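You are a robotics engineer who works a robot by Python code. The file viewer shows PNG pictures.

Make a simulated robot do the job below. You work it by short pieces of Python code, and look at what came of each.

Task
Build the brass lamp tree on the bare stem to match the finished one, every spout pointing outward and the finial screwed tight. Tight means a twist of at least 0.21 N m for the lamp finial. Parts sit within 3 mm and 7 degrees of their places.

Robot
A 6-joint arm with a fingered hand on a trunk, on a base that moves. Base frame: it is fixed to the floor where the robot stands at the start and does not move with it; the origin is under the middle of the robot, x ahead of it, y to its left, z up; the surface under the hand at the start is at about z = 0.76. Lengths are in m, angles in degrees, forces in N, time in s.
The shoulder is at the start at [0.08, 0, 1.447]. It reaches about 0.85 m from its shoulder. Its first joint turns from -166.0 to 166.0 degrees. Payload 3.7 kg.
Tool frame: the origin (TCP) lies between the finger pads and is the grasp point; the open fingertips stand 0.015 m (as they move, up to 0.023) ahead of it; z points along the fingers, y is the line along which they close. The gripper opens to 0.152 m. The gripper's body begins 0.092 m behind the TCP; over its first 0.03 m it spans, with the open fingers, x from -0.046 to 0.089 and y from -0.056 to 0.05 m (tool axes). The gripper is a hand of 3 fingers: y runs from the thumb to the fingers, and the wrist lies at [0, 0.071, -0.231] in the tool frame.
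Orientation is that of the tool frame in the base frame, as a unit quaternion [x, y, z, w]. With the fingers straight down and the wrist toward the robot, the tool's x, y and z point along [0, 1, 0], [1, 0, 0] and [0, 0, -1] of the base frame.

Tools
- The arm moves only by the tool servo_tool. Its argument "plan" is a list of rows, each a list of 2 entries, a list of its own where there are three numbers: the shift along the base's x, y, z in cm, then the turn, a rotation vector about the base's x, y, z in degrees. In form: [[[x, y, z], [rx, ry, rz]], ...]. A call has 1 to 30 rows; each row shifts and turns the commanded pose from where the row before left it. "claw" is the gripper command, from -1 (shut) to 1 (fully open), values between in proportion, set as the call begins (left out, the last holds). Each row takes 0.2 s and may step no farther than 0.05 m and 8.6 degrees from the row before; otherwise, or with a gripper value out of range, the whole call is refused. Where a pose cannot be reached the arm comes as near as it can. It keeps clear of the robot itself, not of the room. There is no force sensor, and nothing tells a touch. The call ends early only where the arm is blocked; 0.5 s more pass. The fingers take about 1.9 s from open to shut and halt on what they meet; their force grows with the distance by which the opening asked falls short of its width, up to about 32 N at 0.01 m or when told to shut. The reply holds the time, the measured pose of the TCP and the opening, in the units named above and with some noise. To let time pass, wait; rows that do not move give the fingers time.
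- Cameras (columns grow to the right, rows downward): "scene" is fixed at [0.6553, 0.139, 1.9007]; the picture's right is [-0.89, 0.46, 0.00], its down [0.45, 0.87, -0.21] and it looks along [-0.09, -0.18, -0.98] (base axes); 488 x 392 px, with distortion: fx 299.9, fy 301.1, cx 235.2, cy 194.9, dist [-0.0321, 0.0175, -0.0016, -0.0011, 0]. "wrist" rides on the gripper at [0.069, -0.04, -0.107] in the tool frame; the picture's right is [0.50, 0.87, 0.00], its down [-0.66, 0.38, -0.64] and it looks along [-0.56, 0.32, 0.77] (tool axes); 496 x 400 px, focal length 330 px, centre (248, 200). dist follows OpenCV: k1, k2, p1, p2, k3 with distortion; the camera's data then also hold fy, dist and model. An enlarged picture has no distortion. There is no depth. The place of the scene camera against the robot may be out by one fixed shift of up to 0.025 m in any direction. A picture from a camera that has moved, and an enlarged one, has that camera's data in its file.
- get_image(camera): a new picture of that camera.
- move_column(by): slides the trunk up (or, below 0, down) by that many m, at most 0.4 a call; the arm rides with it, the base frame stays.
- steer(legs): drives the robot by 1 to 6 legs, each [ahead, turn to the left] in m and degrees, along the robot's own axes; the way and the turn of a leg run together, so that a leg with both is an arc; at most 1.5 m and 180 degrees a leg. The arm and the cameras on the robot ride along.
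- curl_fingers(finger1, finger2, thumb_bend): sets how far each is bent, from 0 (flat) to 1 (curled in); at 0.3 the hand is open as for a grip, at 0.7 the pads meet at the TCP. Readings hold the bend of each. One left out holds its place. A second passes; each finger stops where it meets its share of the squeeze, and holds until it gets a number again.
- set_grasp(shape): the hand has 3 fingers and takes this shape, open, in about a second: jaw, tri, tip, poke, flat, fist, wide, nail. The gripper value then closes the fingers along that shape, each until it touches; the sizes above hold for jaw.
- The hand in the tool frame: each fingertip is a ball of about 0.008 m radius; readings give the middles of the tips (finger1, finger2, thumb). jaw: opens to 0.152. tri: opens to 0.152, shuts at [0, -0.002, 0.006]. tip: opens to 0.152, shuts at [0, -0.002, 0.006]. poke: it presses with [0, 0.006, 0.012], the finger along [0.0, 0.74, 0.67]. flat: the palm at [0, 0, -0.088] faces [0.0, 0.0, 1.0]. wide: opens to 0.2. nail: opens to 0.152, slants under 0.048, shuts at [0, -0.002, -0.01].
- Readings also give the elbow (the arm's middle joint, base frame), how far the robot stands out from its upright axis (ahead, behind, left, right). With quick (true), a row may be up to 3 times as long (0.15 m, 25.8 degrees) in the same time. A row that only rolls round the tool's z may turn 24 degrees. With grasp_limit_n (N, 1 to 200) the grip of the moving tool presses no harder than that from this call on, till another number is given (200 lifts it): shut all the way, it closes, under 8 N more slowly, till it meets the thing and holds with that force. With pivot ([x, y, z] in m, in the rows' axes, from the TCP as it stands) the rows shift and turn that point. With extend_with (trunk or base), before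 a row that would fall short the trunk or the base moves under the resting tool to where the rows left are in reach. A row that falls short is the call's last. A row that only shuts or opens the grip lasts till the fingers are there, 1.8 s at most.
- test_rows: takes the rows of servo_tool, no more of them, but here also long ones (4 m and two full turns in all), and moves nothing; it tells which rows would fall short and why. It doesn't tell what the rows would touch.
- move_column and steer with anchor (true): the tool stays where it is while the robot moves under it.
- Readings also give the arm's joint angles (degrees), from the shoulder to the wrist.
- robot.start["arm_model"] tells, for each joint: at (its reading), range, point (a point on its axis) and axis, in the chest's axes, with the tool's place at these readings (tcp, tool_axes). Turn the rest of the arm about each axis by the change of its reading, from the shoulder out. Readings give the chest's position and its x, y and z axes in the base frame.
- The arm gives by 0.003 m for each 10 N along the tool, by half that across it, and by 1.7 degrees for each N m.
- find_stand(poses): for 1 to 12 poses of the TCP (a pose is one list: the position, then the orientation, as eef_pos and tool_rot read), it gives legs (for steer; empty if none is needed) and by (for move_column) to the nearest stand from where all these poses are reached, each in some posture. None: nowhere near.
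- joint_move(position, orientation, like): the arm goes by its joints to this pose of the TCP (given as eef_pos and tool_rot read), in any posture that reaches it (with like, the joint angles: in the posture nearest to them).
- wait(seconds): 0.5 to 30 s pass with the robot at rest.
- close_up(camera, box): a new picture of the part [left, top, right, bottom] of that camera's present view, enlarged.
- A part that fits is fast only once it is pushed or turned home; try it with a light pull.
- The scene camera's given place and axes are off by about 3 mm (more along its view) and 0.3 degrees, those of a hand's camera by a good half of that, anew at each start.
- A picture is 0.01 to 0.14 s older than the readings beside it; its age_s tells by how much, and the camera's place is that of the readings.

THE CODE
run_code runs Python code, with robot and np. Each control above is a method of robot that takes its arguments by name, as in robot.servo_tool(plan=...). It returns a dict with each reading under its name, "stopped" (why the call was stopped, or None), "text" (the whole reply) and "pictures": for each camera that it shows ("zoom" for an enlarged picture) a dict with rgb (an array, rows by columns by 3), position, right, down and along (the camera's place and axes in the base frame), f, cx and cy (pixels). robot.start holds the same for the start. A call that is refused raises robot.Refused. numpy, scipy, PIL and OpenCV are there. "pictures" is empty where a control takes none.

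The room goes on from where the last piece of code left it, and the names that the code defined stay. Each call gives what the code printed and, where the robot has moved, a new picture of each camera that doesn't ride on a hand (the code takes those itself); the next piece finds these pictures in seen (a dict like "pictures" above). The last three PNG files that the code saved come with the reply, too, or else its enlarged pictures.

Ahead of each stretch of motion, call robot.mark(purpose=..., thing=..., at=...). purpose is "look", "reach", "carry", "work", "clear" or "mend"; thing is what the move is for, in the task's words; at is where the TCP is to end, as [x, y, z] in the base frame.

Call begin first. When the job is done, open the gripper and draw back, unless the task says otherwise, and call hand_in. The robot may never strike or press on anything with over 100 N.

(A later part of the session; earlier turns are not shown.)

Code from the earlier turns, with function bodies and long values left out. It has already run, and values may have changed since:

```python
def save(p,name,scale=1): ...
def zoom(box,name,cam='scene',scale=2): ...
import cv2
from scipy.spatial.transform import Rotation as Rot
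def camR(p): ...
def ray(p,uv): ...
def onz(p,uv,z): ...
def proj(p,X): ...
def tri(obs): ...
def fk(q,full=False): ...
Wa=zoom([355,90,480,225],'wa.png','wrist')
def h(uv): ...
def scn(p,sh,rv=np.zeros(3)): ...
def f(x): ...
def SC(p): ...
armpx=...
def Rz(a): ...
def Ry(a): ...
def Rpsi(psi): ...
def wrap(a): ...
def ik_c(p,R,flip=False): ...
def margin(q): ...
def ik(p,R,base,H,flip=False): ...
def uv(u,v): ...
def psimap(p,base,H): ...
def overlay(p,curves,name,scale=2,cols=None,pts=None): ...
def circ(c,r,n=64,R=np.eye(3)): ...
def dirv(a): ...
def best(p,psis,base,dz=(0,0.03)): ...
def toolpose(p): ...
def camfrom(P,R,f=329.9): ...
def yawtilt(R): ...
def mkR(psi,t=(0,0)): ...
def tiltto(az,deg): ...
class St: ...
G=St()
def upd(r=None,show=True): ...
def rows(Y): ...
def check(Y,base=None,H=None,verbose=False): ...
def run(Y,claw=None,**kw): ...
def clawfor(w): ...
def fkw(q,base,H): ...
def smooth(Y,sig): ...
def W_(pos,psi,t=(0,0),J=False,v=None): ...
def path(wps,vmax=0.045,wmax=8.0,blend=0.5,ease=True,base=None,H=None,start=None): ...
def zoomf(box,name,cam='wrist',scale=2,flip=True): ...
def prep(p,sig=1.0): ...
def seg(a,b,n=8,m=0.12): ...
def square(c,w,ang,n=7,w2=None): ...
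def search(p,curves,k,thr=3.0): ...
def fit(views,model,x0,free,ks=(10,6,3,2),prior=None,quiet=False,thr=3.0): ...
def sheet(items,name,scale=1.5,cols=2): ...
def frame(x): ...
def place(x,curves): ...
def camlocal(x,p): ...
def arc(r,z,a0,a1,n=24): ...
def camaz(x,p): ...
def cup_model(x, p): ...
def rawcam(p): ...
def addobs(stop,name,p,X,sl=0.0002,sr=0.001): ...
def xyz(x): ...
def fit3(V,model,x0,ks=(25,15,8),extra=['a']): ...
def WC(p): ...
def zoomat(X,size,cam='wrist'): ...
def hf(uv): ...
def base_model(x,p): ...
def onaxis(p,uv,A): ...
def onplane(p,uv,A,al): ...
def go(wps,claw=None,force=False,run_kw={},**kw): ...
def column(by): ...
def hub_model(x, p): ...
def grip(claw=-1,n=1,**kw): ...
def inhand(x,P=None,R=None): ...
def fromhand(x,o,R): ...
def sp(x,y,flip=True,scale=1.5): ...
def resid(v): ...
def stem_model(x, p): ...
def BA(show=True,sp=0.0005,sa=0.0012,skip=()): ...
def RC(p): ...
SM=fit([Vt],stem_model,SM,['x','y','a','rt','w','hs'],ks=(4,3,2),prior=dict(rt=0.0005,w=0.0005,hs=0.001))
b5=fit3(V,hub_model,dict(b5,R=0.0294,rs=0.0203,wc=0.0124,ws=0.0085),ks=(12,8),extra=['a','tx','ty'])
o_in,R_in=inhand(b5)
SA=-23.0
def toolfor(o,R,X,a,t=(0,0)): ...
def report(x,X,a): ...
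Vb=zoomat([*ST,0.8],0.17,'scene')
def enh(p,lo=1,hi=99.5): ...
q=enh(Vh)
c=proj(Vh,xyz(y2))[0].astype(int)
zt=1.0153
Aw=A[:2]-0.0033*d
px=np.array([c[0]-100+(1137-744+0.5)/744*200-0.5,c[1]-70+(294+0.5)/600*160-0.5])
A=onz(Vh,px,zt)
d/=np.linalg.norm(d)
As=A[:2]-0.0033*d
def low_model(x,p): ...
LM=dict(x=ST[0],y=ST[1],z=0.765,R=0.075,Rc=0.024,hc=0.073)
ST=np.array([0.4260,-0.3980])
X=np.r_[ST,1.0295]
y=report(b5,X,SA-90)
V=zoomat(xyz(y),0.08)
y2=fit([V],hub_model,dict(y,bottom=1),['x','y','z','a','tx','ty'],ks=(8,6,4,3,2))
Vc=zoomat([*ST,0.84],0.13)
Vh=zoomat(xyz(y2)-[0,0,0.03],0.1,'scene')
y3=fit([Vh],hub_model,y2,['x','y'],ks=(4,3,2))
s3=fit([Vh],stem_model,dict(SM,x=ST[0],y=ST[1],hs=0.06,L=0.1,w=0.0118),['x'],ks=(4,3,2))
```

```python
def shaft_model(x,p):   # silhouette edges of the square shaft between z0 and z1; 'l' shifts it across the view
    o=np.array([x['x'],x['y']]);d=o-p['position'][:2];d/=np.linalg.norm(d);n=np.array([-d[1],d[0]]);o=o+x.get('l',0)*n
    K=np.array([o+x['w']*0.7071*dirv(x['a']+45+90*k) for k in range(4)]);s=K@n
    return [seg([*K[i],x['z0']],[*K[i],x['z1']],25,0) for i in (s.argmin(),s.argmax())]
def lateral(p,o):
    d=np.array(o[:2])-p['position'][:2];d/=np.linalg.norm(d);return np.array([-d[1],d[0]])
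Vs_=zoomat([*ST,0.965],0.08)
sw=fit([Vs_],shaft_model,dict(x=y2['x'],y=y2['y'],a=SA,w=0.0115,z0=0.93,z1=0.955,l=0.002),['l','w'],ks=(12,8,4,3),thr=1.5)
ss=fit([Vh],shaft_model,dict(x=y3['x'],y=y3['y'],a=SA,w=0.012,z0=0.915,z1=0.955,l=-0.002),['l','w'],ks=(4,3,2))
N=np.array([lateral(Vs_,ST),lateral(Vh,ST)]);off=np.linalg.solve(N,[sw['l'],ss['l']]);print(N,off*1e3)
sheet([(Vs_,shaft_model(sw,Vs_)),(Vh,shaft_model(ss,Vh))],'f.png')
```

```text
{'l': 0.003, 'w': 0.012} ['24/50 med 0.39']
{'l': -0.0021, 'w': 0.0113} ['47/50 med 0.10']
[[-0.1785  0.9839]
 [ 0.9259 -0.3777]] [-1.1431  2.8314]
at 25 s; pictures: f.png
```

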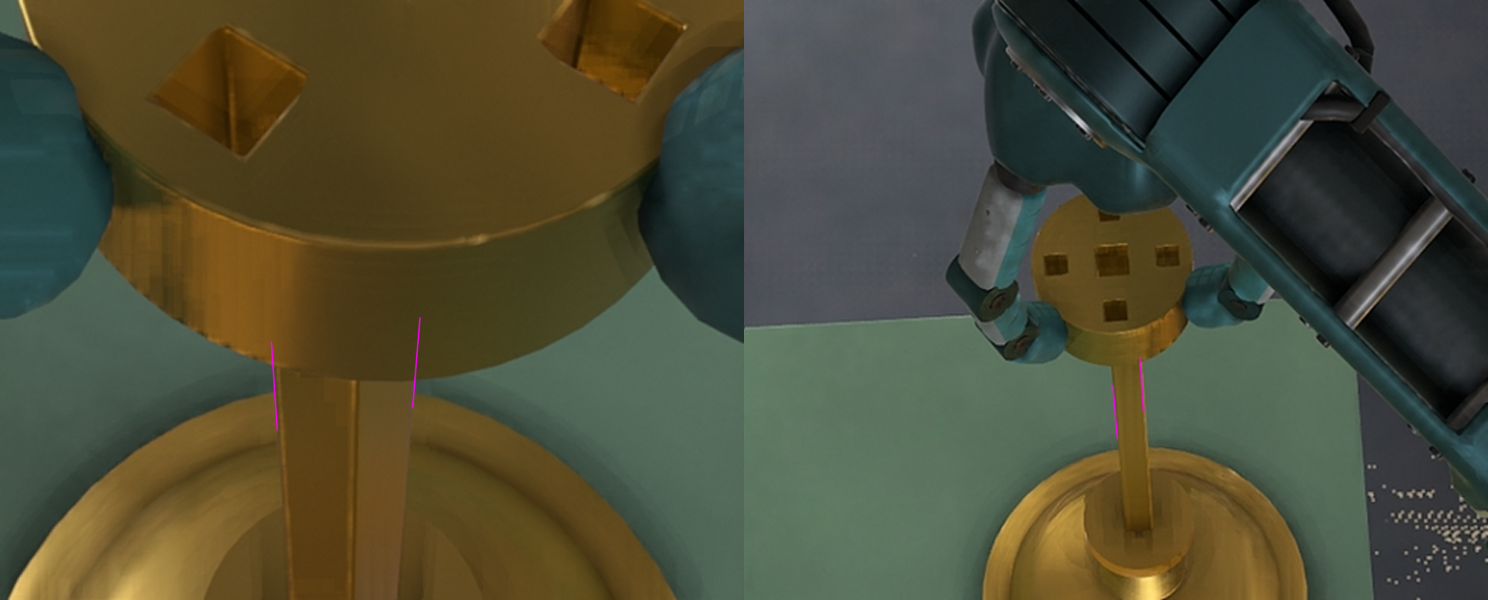

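```python
def nudge(d,rv=(0,0,0),n=None,v=0.006,claw=None,piv=None,**kw):
    d=np.array(d,float);rv=np.array(rv,float)
    if piv is not None: d=d+np.array(piv)-Rot.from_rotvec(rv,degrees=True).apply(piv)
    n=n or int(max(1,np.ceil(np.linalg.norm(d)/v),np.ceil(np.linalg.norm(rv)/6)))
    plan=[[[float(x) for x in d*100/n],[float(x) for x in rv/n]]]*n
    if claw is not None: kw['claw']=float(claw)
    r=robot.servo_tool(plan=plan,**kw)
    y,t=yawtilt(Rot.from_rotvec(rv,degrees=True).as_matrix()@mkR(G.cmd[3],G.cmd[4:]))
    G.cmd=np.r_[G.cmd[:3]+d,G.cmd[3]+wrap(y-G.cmd[3]),t];upd(r);print('  cmd',G.cmd.round(4),'lag mm',((G.P+np.array(r['eef_pos']))/2*1e3-G.cmd[:3]*1e3).round(1));return r
o_in,R_in=inhand(y2);b5=y2
def hubcheck(z0=0.9,z1=0.935):
    global o_in,R_in
    y=fromhand(b5,o_in,R_in)
    V=zoomat(xyz(y),0.08);y2=fit([V],hub_model,dict(y,bottom=0),['x','y','z','a','tx','ty'],ks=(8,6,4,3,2));print('in hand',inhand(y2)[0],o_in)
    Vh=zoomat(xyz(y2)-[0,0,0.03],0.1,'scene');y3=fit([Vh],hub_model,y2,['x','y'],ks=(4,3,2))
    Vs_=zoomat([*ST,z1],0.08)
    sw=fit([Vs_],shaft_model,dict(x=y2['x'],y=y2['y'],a=SA,w=0.0115,z0=z0,z1=z1,l=0.0),['l','w'],ks=(12,8,4,3),thr=1.5)
    ss=fit([Vh],shaft_model,dict(x=y3['x'],y=y3['y'],a=SA,w=0.0115,z0=z0,z1=z1+0.02,l=0.0),['l','w'],ks=(5,3,2))
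    N=np.array([lateral(Vs_,ST),lateral(Vh,ST)]);off=np.linalg.solve(N,[sw['l'],ss['l']]);print('stem-hub mm',off*1e3)
    sheet([(V,hub_model(y2,V)),(Vs_,shaft_model(sw,Vs_)),(Vh,shaft_model(ss,Vh)+hub_model(y3,Vh))],'f.png',scale=1.1,cols=3)
    return off
robot.mark(purpose='carry',thing='brass hub',at=[0.421,-0.395,0.934])
nudge([-0.0016,0.0025,0],[-0.6,-0.6,0],n=2)
off=hubcheck()
```

```text
t=25.3 P=[ 0.4197 -0.3966  1.0292] eef=[0.4194, -0.3942, 1.0278] psi=72.13 tilt=[-0.7  -1.25] w=0.0551 H=1.4756 base=[ 0.1728 -0.0007 -0.275 ] q=[60.1, 16.2, 0.0, 103.9, -27.6, -89.6, -139.5] stopped=None
  cmd [ 0.4201 -0.3946  1.0296 71.7656 -0.9492 -1.235 ] lag mm [-0.5 -0.8 -1.1]
{'x': 0.4243, 'y': -0.3976, 'z': 1.0298, 'a': -112.5353, 'tx': 0.3784, 'ty': 0.3798} ['92/169 med 0.33']
in hand [-0.0047  0.0005 -0.0005] [-0.0047  0.0005 -0.0004]
{'x': 0.4259, 'y': -0.3962} ['110/169 med 0.30']
{'l': -0.0006, 'w': 0.0112} ['47/50 med 0.16']
{'l': 0.0009, 'w': 0.0113} ['46/50 med 0.07']
stem-hub mm [ 0.8232 -0.4854]
at 25 s; pictures: scene, f.png
```

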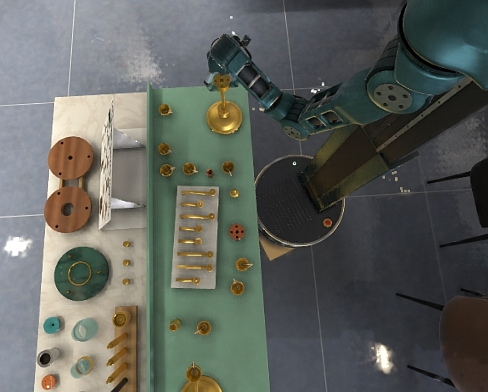

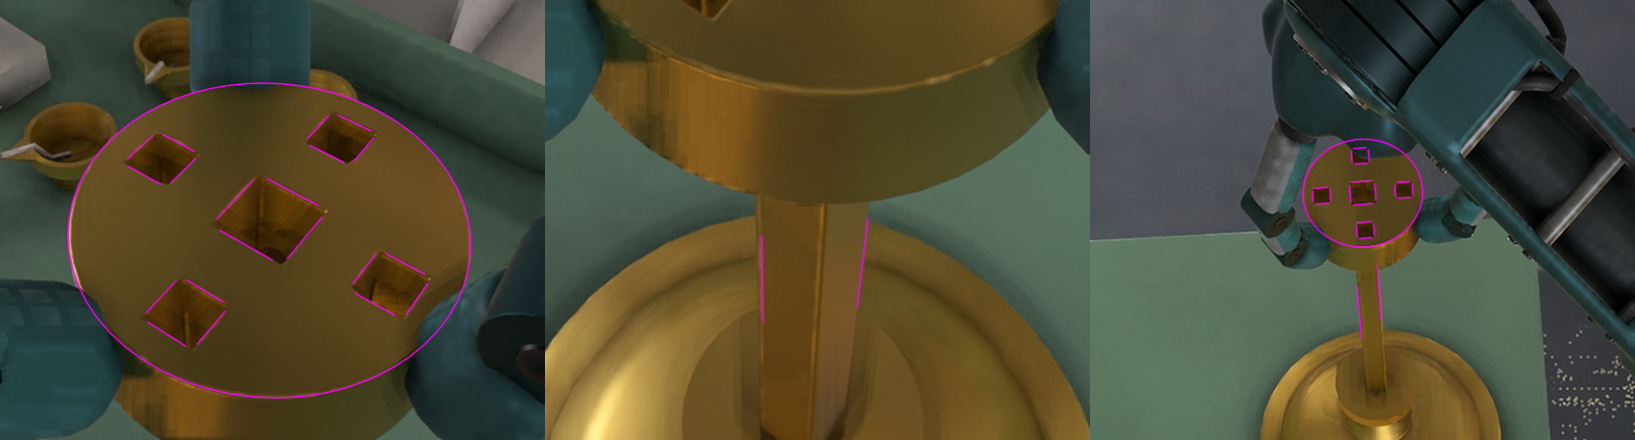

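```python
def rowsrun(steps,claw=None,**kw):
    """steps: list of (shift in m, rotvec in deg)"""
    plan=[[[float(x)*100 for x in d],[float(x) for x in rv]] for d,rv in steps]
    if claw is not None: kw['claw']=float(claw)
    r=robot.servo_tool(plan=plan,**kw);R=mkR(G.cmd[3],G.cmd[4:]);c=G.cmd.copy()
    for d,rv in steps:
        R=Rot.from_rotvec(np.array(rv,float),degrees=True).as_matrix()@R;y,t=yawtilt(R);c=np.r_[c[:3]+d,c[3]+wrap(y-c[3]),t]
    G.cmd=c;G.psi=c[3];upd(r);print('  cmd',G.cmd.round(4),'lag mm',((G.P+np.array(r['eef_pos']))/2*1e3-G.cmd[:3]*1e3).round(1));return r
Z3=np.zeros(3)
rowsrun([([0.0007,-0.00045,-0.001],[-0.2,-0.2,0])]+[([0,0,-0.0025],Z3)]*3)
off=hubcheck()
```

```text
t=26.4 P=[ 0.4217 -0.3944  1.0223] eef=[0.4207, -0.3961, 1.0214] psi=72.04 tilt=[-1.13 -1.38] w=0.0551 H=1.4756 base=[ 0.1726 -0.0008 -0.2807] q=[59.9, 15.4, 0.0, 103.1, -27.9, -87.8, -138.4] stopped=None
  cmd [ 0.4208 -0.395   1.0211 71.7661 -1.1492 -1.435 ] lag mm [ 0.4 -0.3  0.7]
{'x': 0.4263, 'y': -0.3954, 'z': 1.0228, 'a': -112.7295, 'tx': -0.0693, 'ty': 0.1802} ['109/169 med 0.24']
in hand [-0.0046  0.0005 -0.0004] [-0.0047  0.0005 -0.0004]
{'x': 0.4269, 'y': -0.3963} ['107/169 med 0.33']
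{'l': -0.0, 'w': 0.0113} ['40/50 med 0.13']
{'l': 0.0002, 'w': 0.0112} ['43/50 med 0.11']
stem-hub mm [ 0.2582 -0.0175]
at 26 s; pictures: scene, f.png
```

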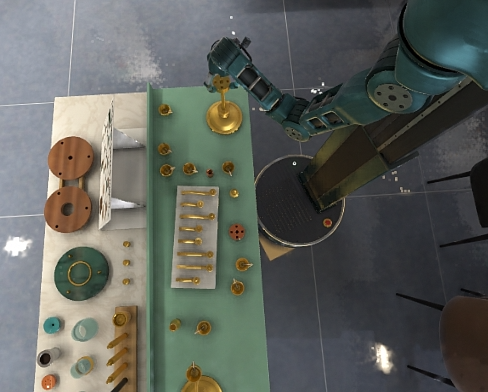

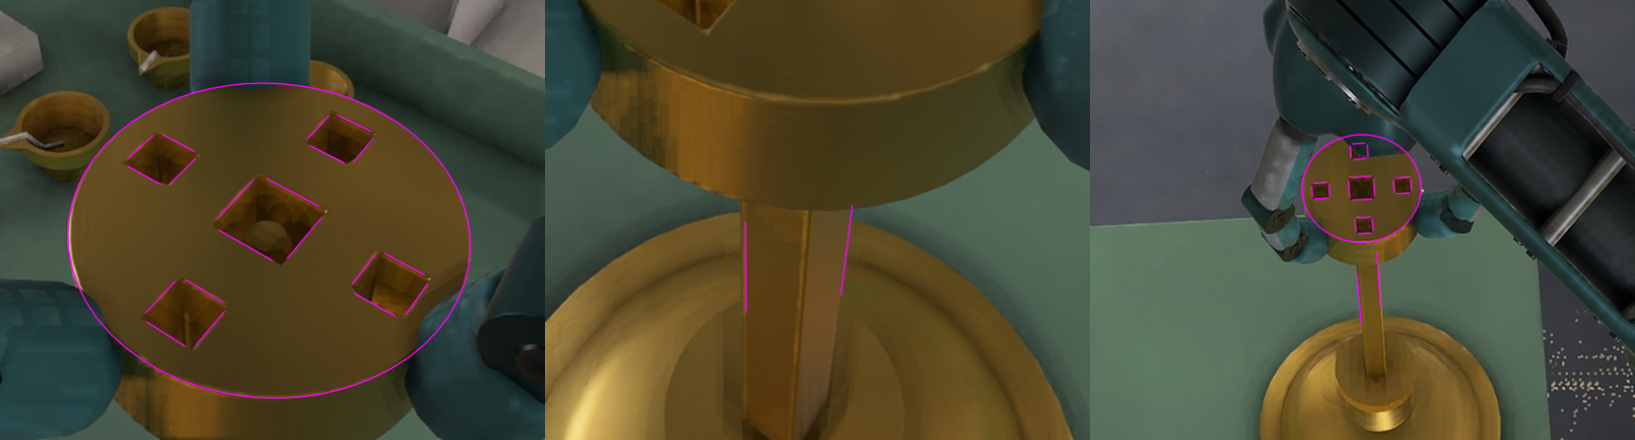

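```python
def lagz(): return (G.P[2]+G.last['eef_pos'][2])/2-G.cmd[2]
rowsrun([([0,0,-0.003],Z3)]*3)
if lagz()<0.003:
    rowsrun([([0,0,-0.006],Z3)]*3)
    if lagz()<0.003:
        rowsrun([([0,0,-0.01],Z3)]*3)
off=hubcheck(0.85,0.87)
```

```text
t=27.4 P=[ 0.4214 -0.3954  1.0119] eef=[0.4204, -0.3963, 1.0123] psi=72.12 tilt=[-1.26 -1.37] w=0.0551 H=1.4756 base=[ 0.1727 -0.0005 -0.275 ] q=[60.0, 14.9, 0.0, 101.8, -27.9, -86.1, -137.6] stopped=None
  cmd [ 0.4208 -0.395   1.0121 71.7661 -1.1492 -1.435 ] lag mm [ 0.1 -0.9 -0. ]
t=28.5 P=[ 0.4195 -0.3956  0.9927] eef=[0.4203, -0.3964, 0.9927] psi=72.05 tilt=[-1.19 -1.48] w=0.0551 H=1.4756 base=[ 0.1728 -0.0007 -0.275 ] q=[60.0, 13.9, 0.0, 98.8, -28.1, -82.6, -135.7] stopped=None
  cmd [ 0.4208 -0.395   0.9941 71.7661 -1.1492 -1.435 ] lag mm [-0.9 -1.  -1.4]
t=29.4 P=[ 0.4208 -0.3956  0.9639] eef=[0.4195, -0.3961, 0.964] psi=72.09 tilt=[-1.15 -1.43] w=0.0551 H=1.4756 base=[ 0.1728 -0.0006 -0.275 ] q=[60.0, 13.0, 0.0, 93.9, -28.6, -77.5, -132.8] stopped=None
  cmd [ 0.4208 -0.395   0.9641 71.7661 -1.1492 -1.435 ] lag mm [-0.6 -0.8 -0.2]
{'x': 0.4262, 'y': -0.3966, 'z': 0.9634, 'a': -112.1537, 'tx': 0.1466, 'ty': -0.5804} ['77/169 med 0.37']
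in hand [-0.0054  0.0007  0.0007] [-0.0047  0.0005 -0.0004]
{'x': 0.4261, 'y': -0.3975} ['79/169 med 0.34']
{'l': 0.0001, 'w': 0.0114} ['48/50 med 0.05']
{'l': -0.0004, 'w': 0.0119} ['32/50 med 0.11']
stem-hub mm [-0.4665 -0.0107]
at 29 s; pictures: scene, f.png
```

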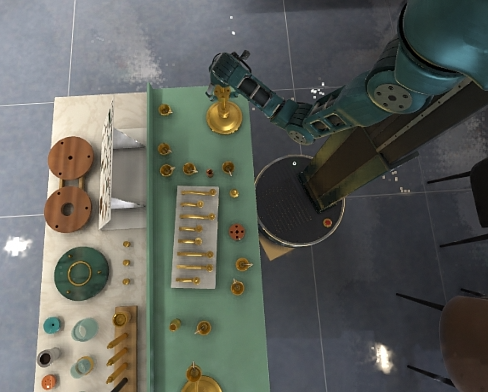

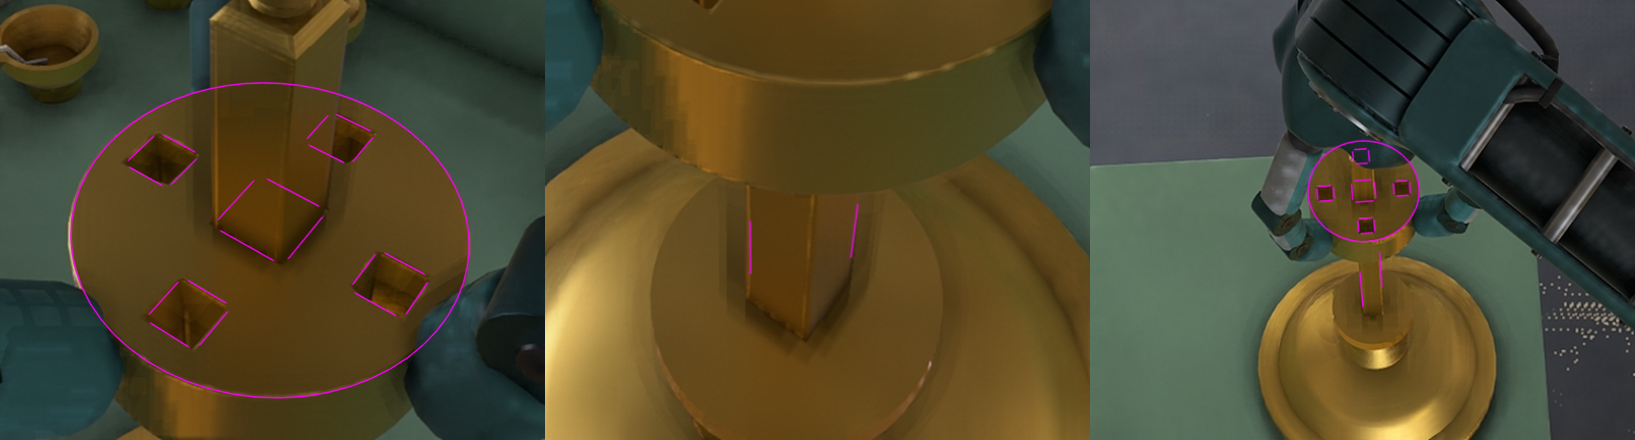

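```python
rowsrun([([0,0,-0.01],Z3)]*2+[([0,0,-0.007],Z3),([0,0,-0.003],Z3)])
robot.mark(purpose='clear',thing='brass hub',at=[0.421,-0.395,0.934])
grip(clawfor(0.072))
HL=dict(b5,x=ST[0],y=ST[1]+0.001,z=0.860,tx=0,ty=0,a=SA,bottom=0)
V=zoomat(xyz(HL),0.09);Vh=zoomat([*ST,0.86],0.1,'scene')
sheet([WC(G.W),(V,hub_model(HL,V)),(Vh,hub_model(HL,Vh))],'f.png',scale=1.1,cols=3)
```

```text
t=30.5 P=[ 0.4211 -0.3955  0.9329] eef=[0.4209, -0.3962, 0.931] psi=72.09 tilt=[-1.19 -1.44] w=0.055 H=1.4772 base=[ 0.1726  0.0012 -0.275 ] q=[60.0, 12.6, 0.0, 87.4, -29.4, -71.5, -129.5] stopped=None
  cmd [ 0.4208 -0.395   0.9341 71.7661 -1.1492 -1.435 ] lag mm [ 0.2 -0.8 -2.2]
t=31.9 P=[ 0.4211 -0.3972  0.9319] eef=[0.4222, -0.3957, 0.9305] psi=72.08 tilt=[-1.11 -1.45] w=0.0721 H=1.4771 base=[ 0.1718 -0.001  -0.275 ] q=[60.1, 12.6, 0.0, 87.3, -29.5, -71.4, -129.5] stopped=None
tips [[0.0378, 0.022, 0.0056], [-0.0388, 0.0221, 0.006], [-0.0002, -0.0441, 0.0064]] bend [0.51, 0.51, 0.51]
at 32 s; pictures: scene, f.png
```

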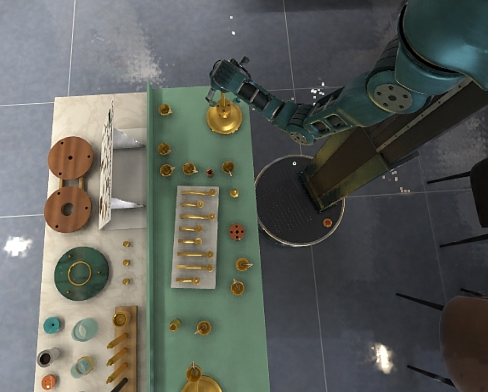

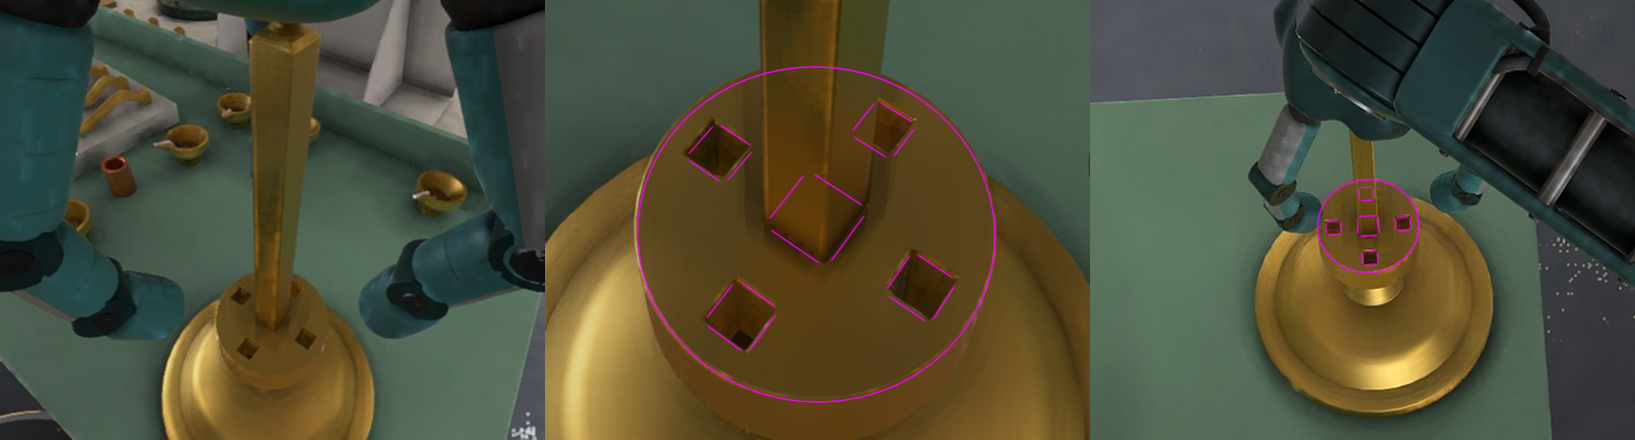

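```python
def vis_hub(x,p):
    """hub outline without what the stem hides"""
    az,d=camaz(x,p);cs=[arc(x['R'],0,az-155,az+155,60)]
    for k in x.get('ks',range(4)):
        if abs(wrap(90*k-az))<140: cs+=square((*(x['rs']*dirv(90*k)),0),x['ws'],0,5)
    return place(x,cs)
HL=fit([V],vis_hub,HL,['x','y','z','a'],ks=(8,5,3,2),thr=2)
HLs=fit([Vh],vis_hub,HL,['x','y','a'],ks=(4,3,2),thr=2)
fit([Vh],low_model,dict(LM,R=0.0748,collar=0),['x','y'],ks=(4,3,2),thr=1.5)
def boxedges(x,p,c,w,z0,z1,top=True,bottom=False,w2=None,skip=()):
    cl=camlocal(x,p);w2=w2 or w;K=np.array([[w,w2],[-w,w2],[-w,-w2],[w,-w2]])/2+c;nr=np.array([[0,1],[-1,0],[0,-1],[1,0]])
    vis=[(cl[:2]-K[i])@nr[i]>0.02*cl[2] for i in range(4)];cs=[]
    for i in range(4):
        j=(i+1)%4
        if top and i not in skip: cs.append(seg([*K[i],z1],[*K[j],z1],7))
        if bottom and vis[i]: cs.append(seg([*K[i],z0],[*K[j],z0],7))
        if (vis[i] or vis[i-1]) and z0 is not None: cs.append(seg([*K[i],z0],[*K[i],z1],7))
    return cs
def arm_model(x,p):   # origin: underside of the head, on the peg's axis; local x toward the dish
    p0=p.setdefault('_x0',{}).setdefault(x.get('id',0),dict(x))  # keeps the set of edges fixed during a fit
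    L=x['L'];cs=[circ((L,0,x['hd']),x['Rd'],48)]
    cs+=square((L,0,x['hp']),x['wp'],0,4) if x.get('pin',1) else []
    hw=x['hw']/2;K=np.array([[hw,hw],[-hw,hw],[-hw,-hw],[hw,-hw]])
    for i in (0,1,2): cs.append(seg([*K[i],x['hh']],[*K[i+1],x['hh']],9))
    return place(x,cs)
AL=dict(L=0.116,hd=0.033,Rd=0.0135,hp=0.041,wp=0.003,hw=0.0125,hh=0.017)
ZTR=0.787
ARMS=[]
for i,(Z,a_,b_) in enumerate(armpx):
    Z=RC(Z);A=onz(Z,h(a_),ZTR+0.017);B=onz(Z,h(b_),ZTR+0.04);d=B-A
    x=dict(AL,id=i,x=A[0],y=A[1],z=ZTR,a=np.degrees(np.arctan2(d[1],d[0])),L=np.hypot(*d[:2]),pin=0)
    Vv=zoomat((A+B)/2,0.1,'scene');x=fit([Vv],arm_model,x,['x','y','a','L','Rd','hw'],ks=(3,2));ARMS.append(x)
    if i==0: V0=Vv
Wa2=RC(Wa);x=fit([V0,Wa2],arm_model,dict(ARMS[0],pin=1),['x','y','a','L','z','hh','hp','wp'],ks=(8,5,3,2))
sheet([(V0,arm_model(x,V0)),(Wa2,arm_model(x,Wa2))],'f.png')
```

```text
{'x': 0.4264, 'y': -0.3968, 'z': 0.861, 'a': -22.7285} ['65/120 med 0.40']
{'x': 0.426, 'y': -0.3974, 'a': -22.4303} ['88/120 med 0.35']
{'x': 0.4256, 'y': -0.3976} ['45/60 med 0.15']
{'x': 0.7108, 'y': -0.1736, 'a': 152.2965, 'L': 0.1143, 'Rd': 0.0126, 'hw': 0.0124} ['70/76 med 0.09']
{'x': 0.7326, 'y': -0.1338, 'a': 151.3146, 'L': 0.0709, 'Rd': 0.0132, 'hw': 0.0107} ['52/76 med 0.12']
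{'x': 0.7541, 'y': -0.093, 'a': 152.1971, 'L': 0.1145, 'Rd': 0.0126, 'hw': 0.0121} ['64/76 med 0.08']
{'x': 0.7755, 'y': -0.0524, 'a': 151.7187, 'L': 0.0702, 'Rd': 0.0132, 'hw': 0.0125} ['53/76 med 0.14']
{'x': 0.7973, 'y': -0.012, 'a': 152.252, 'L': 0.0698, 'Rd': 0.0127, 'hw': 0.0122} ['67/76 med 0.12']
{'x': 0.8191, 'y': 0.0284, 'a': 152.0606, 'L': 0.1147, 'Rd': 0.0126, 'hw': 0.012} ['60/76 med 0.11']
{'x': 0.8408, 'y': 0.0688, 'a': 152.0532, 'L': 0.1142, 'Rd': 0.0126, 'hw': 0.0122} ['62/76 med 0.11']
{'x': 0.8624, 'y': 0.1087, 'a': 151.8105, 'L': 0.0704, 'Rd': 0.0126, 'hw': 0.0114} ['57/76 med 0.12']
{'x': 0.7109, 'y': -0.1741, 'a': 151.776, 'L': 0.1156, 'z': 0.788, 'hh': 0.0148, 'hp': 0.0425, 'wp': 0.0031} ['54/92 med 0.37', '57/92 med 0.20']
at 32 s; pictures: f.png
```

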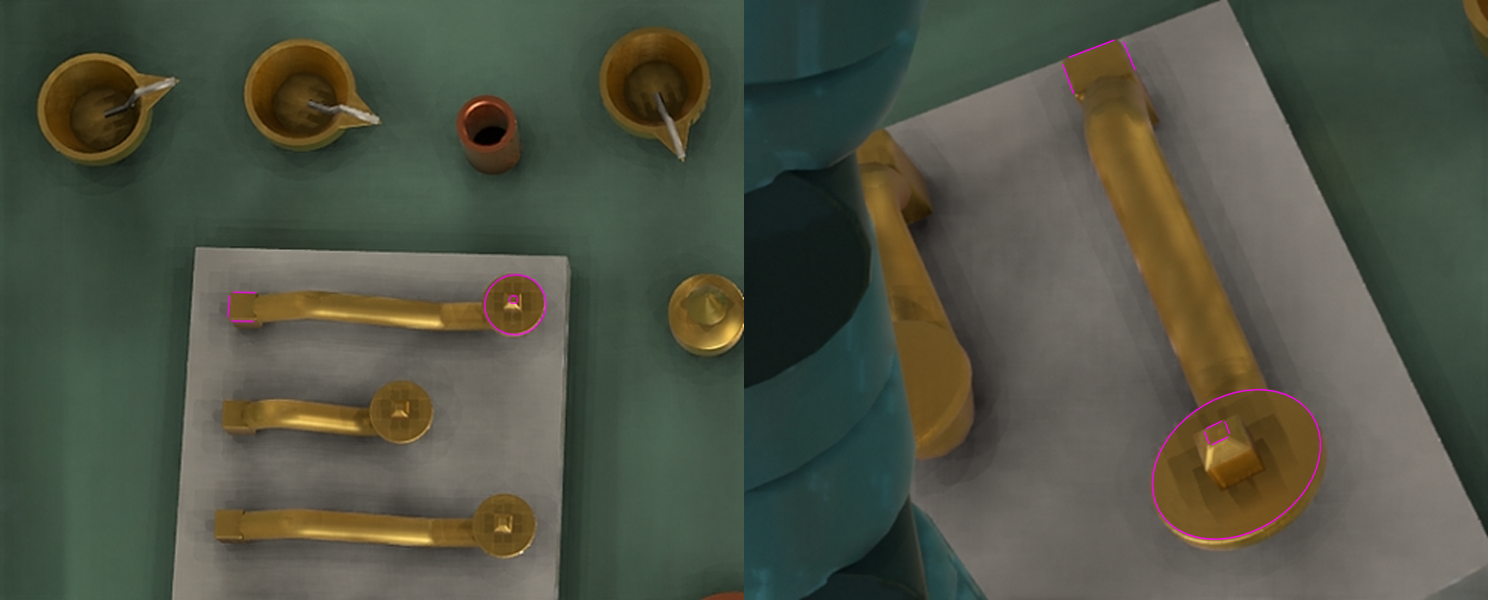

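```python
def meas():
    Re=Rot.from_quat(G.last['tool_rot']).as_matrix();y,t=yawtilt(Re)
    return np.r_[(G.P+np.array(G.last['eef_pos']))/2,G.psi+wrap(y-G.psi)/2,(G.t+t)/2]
def sync(g=0.35):
    e=meas()-G.cmd;e[3]=wrap(e[3]);G.cmd=G.cmd+g*e;print('  lag mm/deg',(e[:3]*1e3).round(1),e[3:].round(2))
def go(wps,claw=None,force=False,g=0.35,run_kw={},**kw):
    kw.setdefault('start',G.cmd);Y=path(wps,**kw)
    if not check(Y) and not force: raise RuntimeError('path not ok')
    r=run(Y,claw,**run_kw);sync(g);return r
def column(by):
    r=robot.move_column(by=float(by));G.cmd[2]+=by;upd(r);sync(0.5);return r
def upd(r=None,show=True):
    if r is not None: G.last=r
    r=G.last
    G.W=robot.get_image(camera='wrist')['pictures']['wrist']
    G.P,G.R=toolpose(G.W); y,G.t=yawtilt(G.R); G.psi=G.psi+float(wrap(y-G.psi))
    ca=np.array(r['chest axes']); G.base=(r['chest position'][0],r['chest position'][1],np.degrees(np.arctan2(ca[0,1],ca[0,0]))); G.H=r['chest position'][2]
    if show: print(f"t={r['clock']} P={G.P} psi={G.psi:.1f} tilt={G.t.round(1)} w={r['width']} H={G.H:.3f} q={[round(x) for x in r['joint angles']]}"+(f" STOPPED {r['stopped']}" if r['stopped'] else ''))
    return r
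sync(0.5)
AL.update(L=0.115,hd=0.033,Rd=0.0127,hp=0.0425,wp=0.0031,hw=0.012,hh=0.0155)
ZTR=0.788
def dish(x):
    o,R=frame(x);return o+R@[x['L'],0,x['hd']]
A=dict(AL,id=0,x=0.7108,y=-0.1738,z=ZTR,a=152.0);Dc=dish(A);print(Dc)
robot.mark(purpose='reach',thing='long lamp arm',at=[Dc[0],Dc[1],0.8255])
c=G.cmd
go([W_([c[0]+0.003,c[1],1.045],c[3]),W_([0.5,-0.28,1.03],68),W_([Dc[0],Dc[1],0.89],62),W_([Dc[0],Dc[1],0.855],62)],claw=clawfor(0.046),blend=0.45)
V=zoomat((Dc+xyz(A))/2+[0,0,0.01],0.13);Vd=zoomat(Dc,0.05)
a2=fit([V,Vd],arm_model,A,['x','y'],ks=(15,8,5),quiet=True);a2=fit([V,Vd],arm_model,a2,['x','y','z','a'],ks=(5,3,2));print(dish(a2))
sheet([WC(G.W),(V,arm_model(a2,V)),(Vd,arm_model(a2,Vd))],'f.png',scale=1.1,cols=3)
```

```text
lag mm/deg [ 0.9 -1.5 -2.9] [ 0.36  0.02 -0.01]
[ 0.6093 -0.1198  0.821 ]
rows 13 min margin 10.2 end margin 20.3 max joint step 10.1 max tilt 1.8
t=35.0 P=[ 0.6092 -0.12    0.8564] psi=62.2 tilt=[-0.1 -0.2] w=0.0456 H=1.477 q=[8, 18, 0, 63, -38, -95, -69]
  lag mm/deg [-0.9  0.2  0.9] [ 0.17 -0.06 -0.14]
{'x': 0.712, 'y': -0.1741, 'z': 0.7871, 'a': 151.8674} ['51/92 med 0.15', '30/92 med 0.43']
[ 0.6106 -0.1198  0.8201]
at 35 s; pictures: scene, f.png
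```

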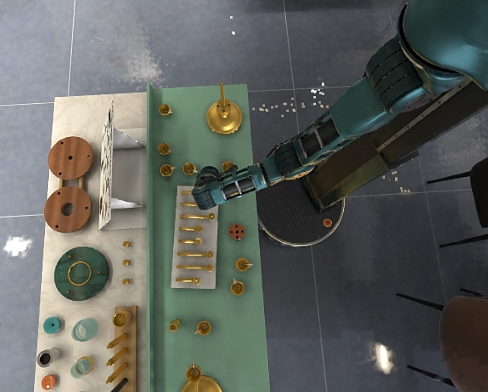

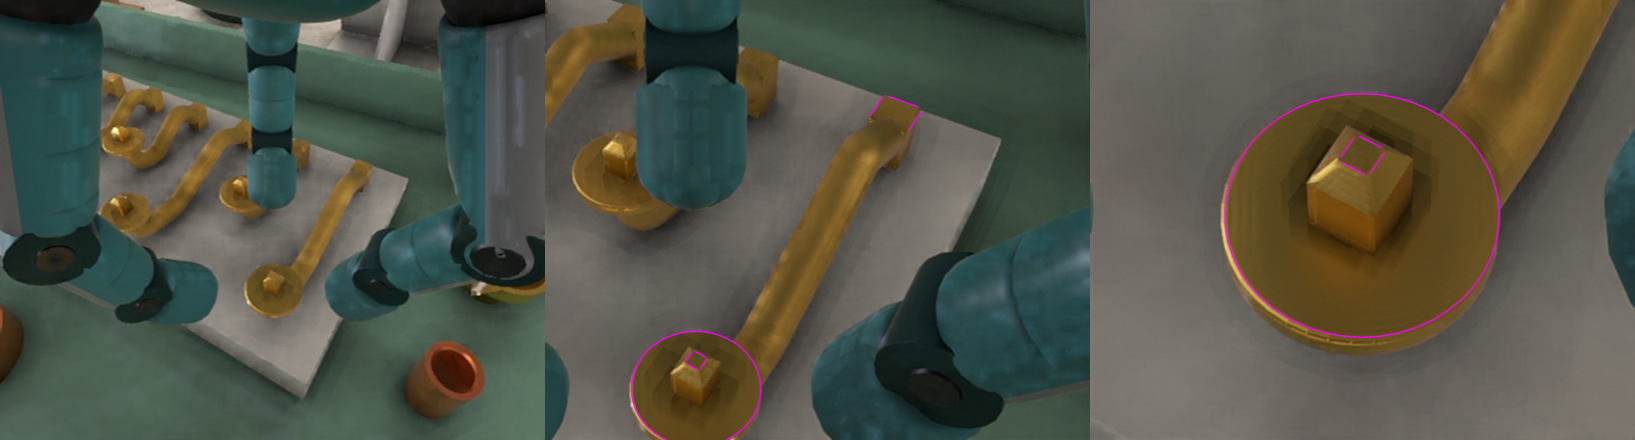

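```python
def down(d,v=0.012,**kw):
    """lateral part first, then straight down, slowing at the end"""
    d=np.array(d,float);n=max(2,int(np.ceil(abs(d[2])/v+0.6)));w=np.ones(n);w[-1]=0.45;w/=w.sum();rv=np.array(kw.pop('rv',Z3),float)
    l=np.zeros(n);l[0]=1 if n<4 else 0.6;l[1]+=1-l[0]
    return rowsrun([([d[0]*a,d[1]*a,d[2]*b],rv*a) for a,b in zip(l,w)],**kw)
down(dish(a2)+[0,0,0.0045]-G.P)
grip()
def armfit(x,name='f.png',ks=(8,5,3,2),free=['x','y','z','a','tx','ty']):
    o,R=frame(x);Dc=dish(x)
    Vh_=zoomat(o+R@[0.004,0,0.0],0.07);Vd=zoomat(Dc,0.05)
    y=fit([Vh_,Vd],arm_model,dict(dict(tx=0,ty=0),**x),free,ks=ks,thr=2)
    if name: sheet([WC(G.W),(Vh_,arm_model(y,Vh_)),(Vd,arm_model(y,Vd))],name,scale=1.1,cols=3)
    return y,Vh_,Vd
a3,_,_=armfit(a2);print(dish(a3),G.R.T@(dish(a3)-G.P))
```

```text
t=36.0 P=[ 0.6098 -0.1196  0.8224] psi=62.2 tilt=[-0.  -0.2] w=0.0456 H=1.477 q=[8, 21, 0, 50, -37, -88, -63]
  cmd [ 0.6104 -0.1196  0.8235 62.0606 -0.0198 -0.0479] lag mm [-0.8  0.1 -1.4]
t=37.6 P=[ 0.6098 -0.1196  0.8221] psi=62.2 tilt=[-0.  -0.2] w=0.0205 H=1.477 q=[8, 21, 0, 50, -37, -88, -63]
tips [[0.0155, 0.008, 0.0057], [-0.0148, 0.0092, 0.0067], [-0.0004, -0.0181, 0.0054]] bend [0.65, 0.65, 0.64]
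{'x': 0.7108, 'y': -0.173, 'z': 0.7857, 'a': 152.3378, 'tx': 1.1678, 'ty': 1.2152} ['19/92 med 0.11', '11/92 med 0.29']
[ 0.6097 -0.1204  0.822 ] [-0.0002 -0.0007  0.0001]
at 38 s; pictures: scene, f.png
```

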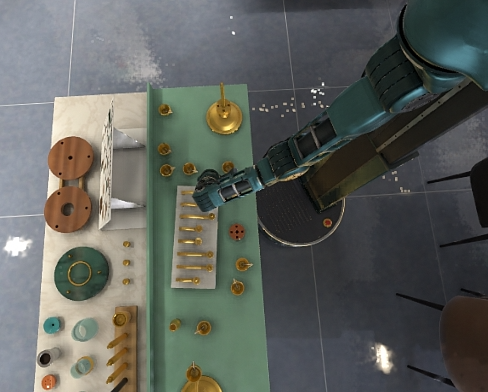

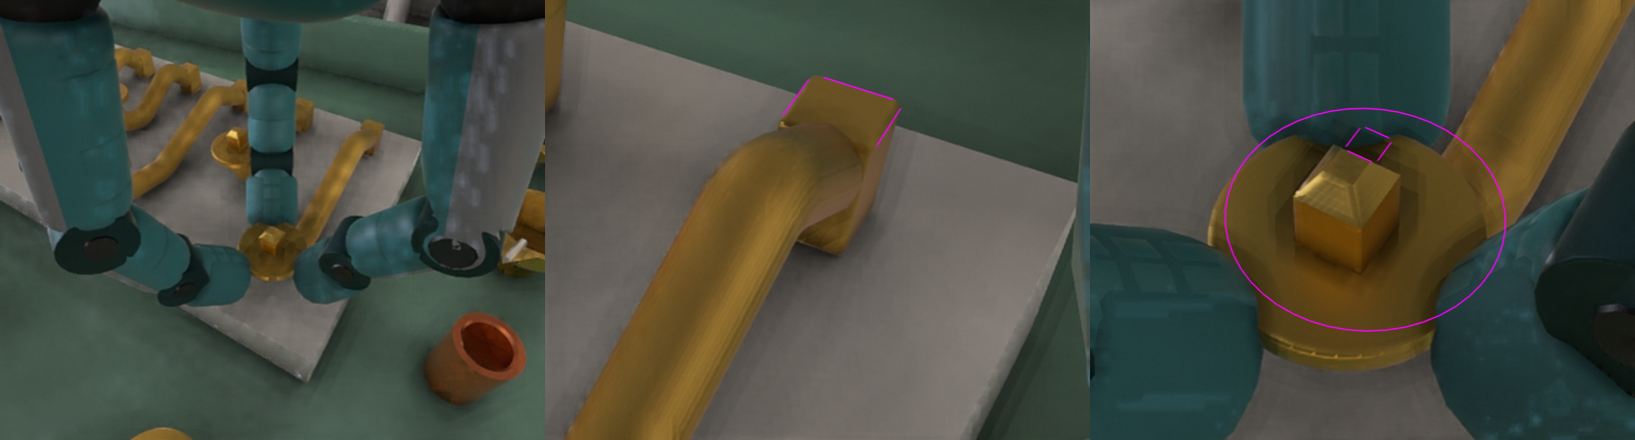

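```python
def visfaces(x,p,c):
    cl=camlocal(x,p)[:2]-c;return [cl@n>0 for n in np.array([[0,1],[-1,0],[0,-1],[1,0]])]
SQ=np.array([[1,1],[-1,1],[-1,-1],[1,-1]])/2
def pin_curves(x,p,c):
    vis=visfaces(x,p,c);K=SQ*x['wb']+c;T=SQ*x['wp']+c;z0,z1,z2=x['hd'],x['hd']+x['h1'],x['hd']+x['h2'];cs=[]
    for i in range(4):
        j=(i+1)%4
        if vis[i]: cs+=[seg([*K[i],z0],[*K[j],z0],8),seg([*K[i],z1],[*K[j],z1],8)]
        if vis[i] or vis[i-1]: cs.append(seg([*K[i],z0],[*K[i],z1],7))
        if vis[i]!=vis[i-1]: cs.append(seg([*K[i],z1],[*T[i],z2],5))
        cs.append(seg([*T[i],z2],[*T[j],z2],4,0.2))
    return cs
def dish_model(x,p):
    c=np.array([x['L'],0.]);cl=camlocal(x,p)[:2]-c;az=np.degrees(np.arctan2(cl[1],cl[0]));o=np.r_[c,0]
    if x.get('held',0): cs=[o+arc(x['Rd'],x['hd'],az-25,az+25,12)]+[o+arc(x['Rd'],x['hd'],az+s*112,az+s*128,5) for s in (1,-1)]
    else: cs=[o+circ((0,0,x['hd']),x['Rd'],48)]
    return place(x,cs+pin_curves(x,p,c))
A1=dict(a2,wb=0.007,h1=0.0065,h2=0.0095,tx=0,ty=0)
A1=fit([Vd],dish_model,A1,['x','y','wb','h1','h2','wp','Rd'],ks=(8,5,3,2),thr=2);Vd0=Vd
Vd=zoomat(dish(A1),0.05);Vhd=zoomat(xyz(A1)+[0,0,0.008],0.05)
y=fit([Vd],dish_model,dict(A1,held=1),['x','y'],ks=(25,15,8),quiet=True,thr=2);y=fit([Vd],dish_model,y,['x','y','z'],ks=(5,3,2),thr=2)
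print(dish(y),G.R.T@(dish(y)-G.P))
sheet([(Vd0,dish_model(A1,Vd0)),(Vd,dish_model(y,Vd)),(Vhd,place(y,boxedges(y,Vhd,np.zeros(2),0.012,0,0.0155,bottom=True)))],'f.png',scale=1.2,cols=3)
```

```text
{'x': 0.7118, 'y': -0.1739, 'wb': 0.007, 'h1': 0.0071, 'h2': 0.0104, 'wp': 0.0035, 'Rd': 0.0129} ['87/128 med 0.16']
{'x': 0.7111, 'y': -0.1729, 'z': 0.7856} ['58/101 med 0.21']
[ 0.6097 -0.1187  0.8186] [0.0006 0.0007 0.0034]
at 38 s; pictures: f.png
```

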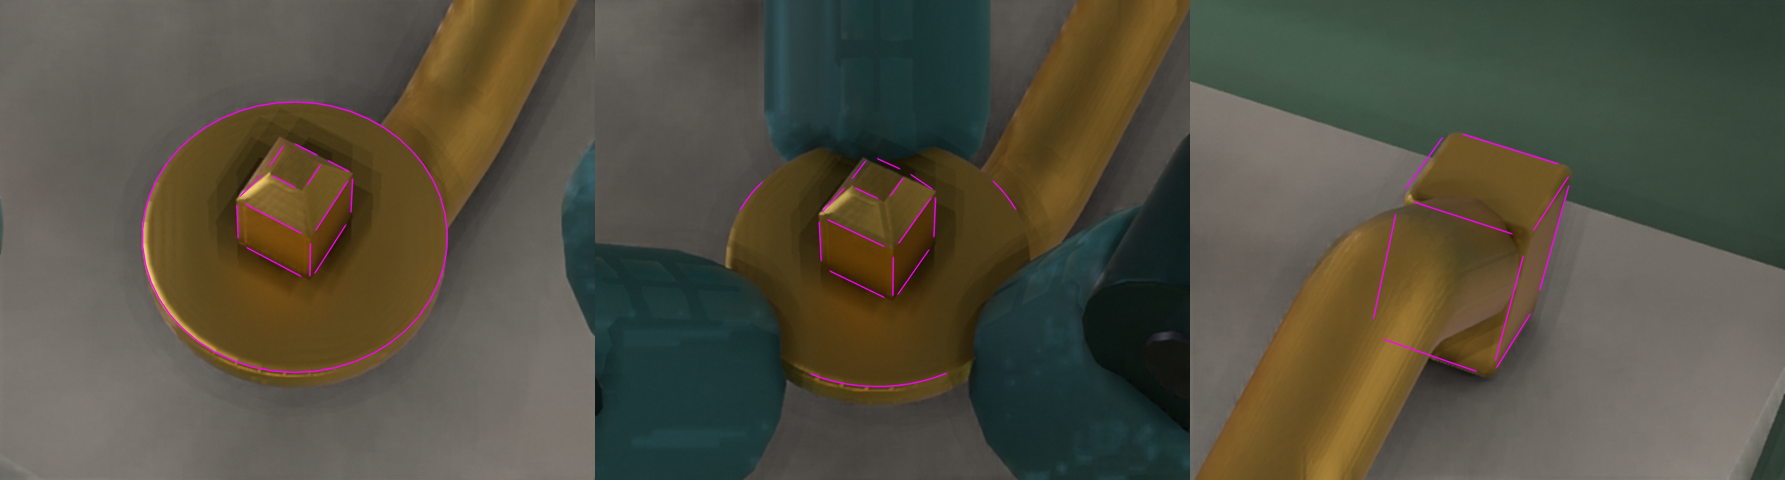

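```python
AL.update(wb=0.007,h1=0.0071,h2=0.0104,wp=0.0035,Rd=0.0129,hh=0.016)
A2=dict(y,hh=0.016);oA,RA_=inhand(A2)
SOCK=lambda al,hub: np.array([*(np.array([hub['x'],hub['y']])+0.0203*dirv(al)),hub['z']])
HL.update(x=0.4261,y=-0.3972,z=0.8603,a=-22.6)
robot.mark(purpose='carry',thing='long lamp arm',at=[*(xyz(HL)[:2]+0.1353*dirv(157.4)),0.897])
rowsrun([([0,0,0.004],Z3),([0,0,0.008],Z3),([0,0,0.01],Z3),([0,0,0.012],Z3),([0,0,0.006],Z3)]);print(G.last['fingertips'])
y=fromhand(A2,oA,RA_)
Vd=zoomat(dish(y),0.05);Vhd=zoomat(xyz(y)+[0,0,-0.002],0.07)
sheet([WC(G.W),(Vd,dish_model(y,Vd)),(Vhd,place(y,boxedges(y,Vhd,np.zeros(2),0.012,0,0.016,bottom=True)))],'f.png',scale=1.2,cols=3)
```

```text
t=39.1 P=[ 0.61   -0.1194  0.8626] psi=62.1 tilt=[0.1 0. ] w=0.0194 H=1.477 q=[8, 18, 0, 65, -38, -97, -70]
  cmd [ 0.6104 -0.1196  0.8635 62.0606 -0.0198 -0.0479] lag mm [-1.1  0.1 -0.7]
[[0.0101, 0.0067, 0.0028], [-0.0103, 0.0057, 0.0017], [-0.0006, -0.0091, 0.0021]]
at 39 s; pictures: scene, f.png
```

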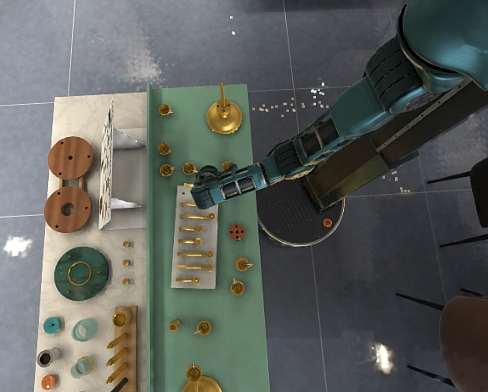

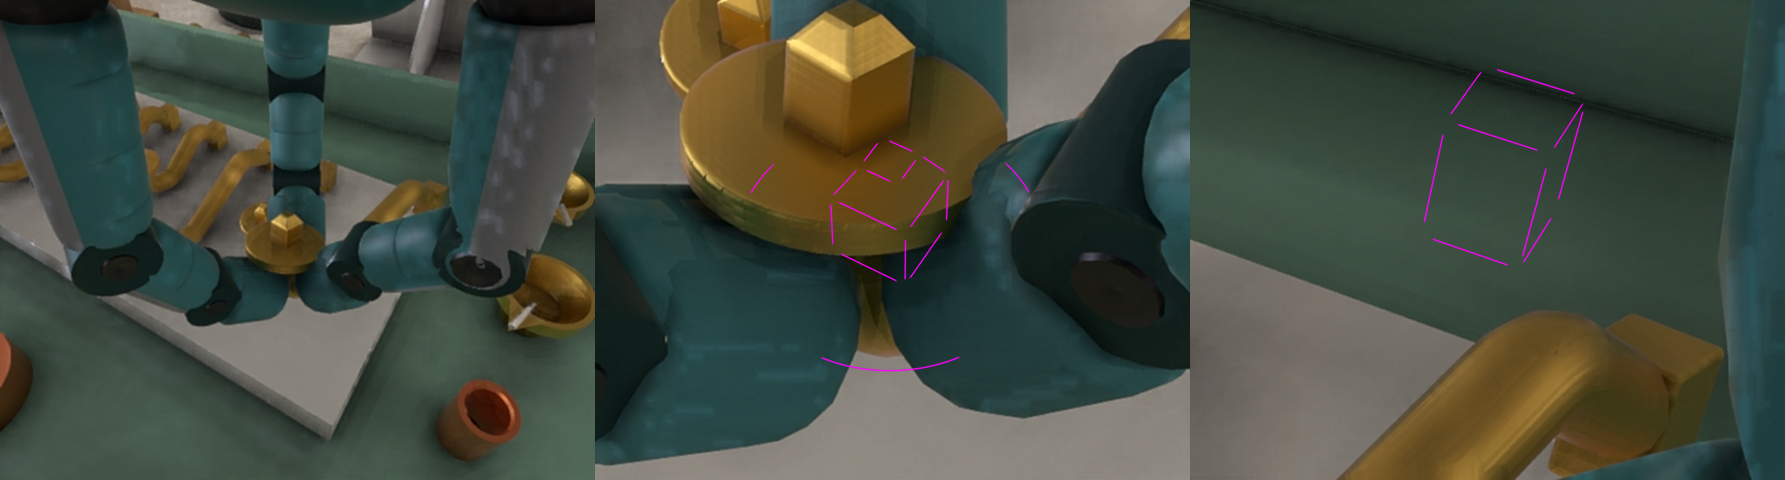

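```python
Wc_=WC(G.W)
Vd=zoomat(dish(y)+[0,0,0.012],0.05)
Vhd=WC(robot.close_up(camera='wrist',box=[60,165,170,254])['pictures']['zoom'])
Vs=zoomat([0.66,-0.16,0.83],0.17,'scene')
sheet([Vd,Vhd,Vs,Wc_],'f.png')
```

```text
at 39 s; pictures: f.png
```

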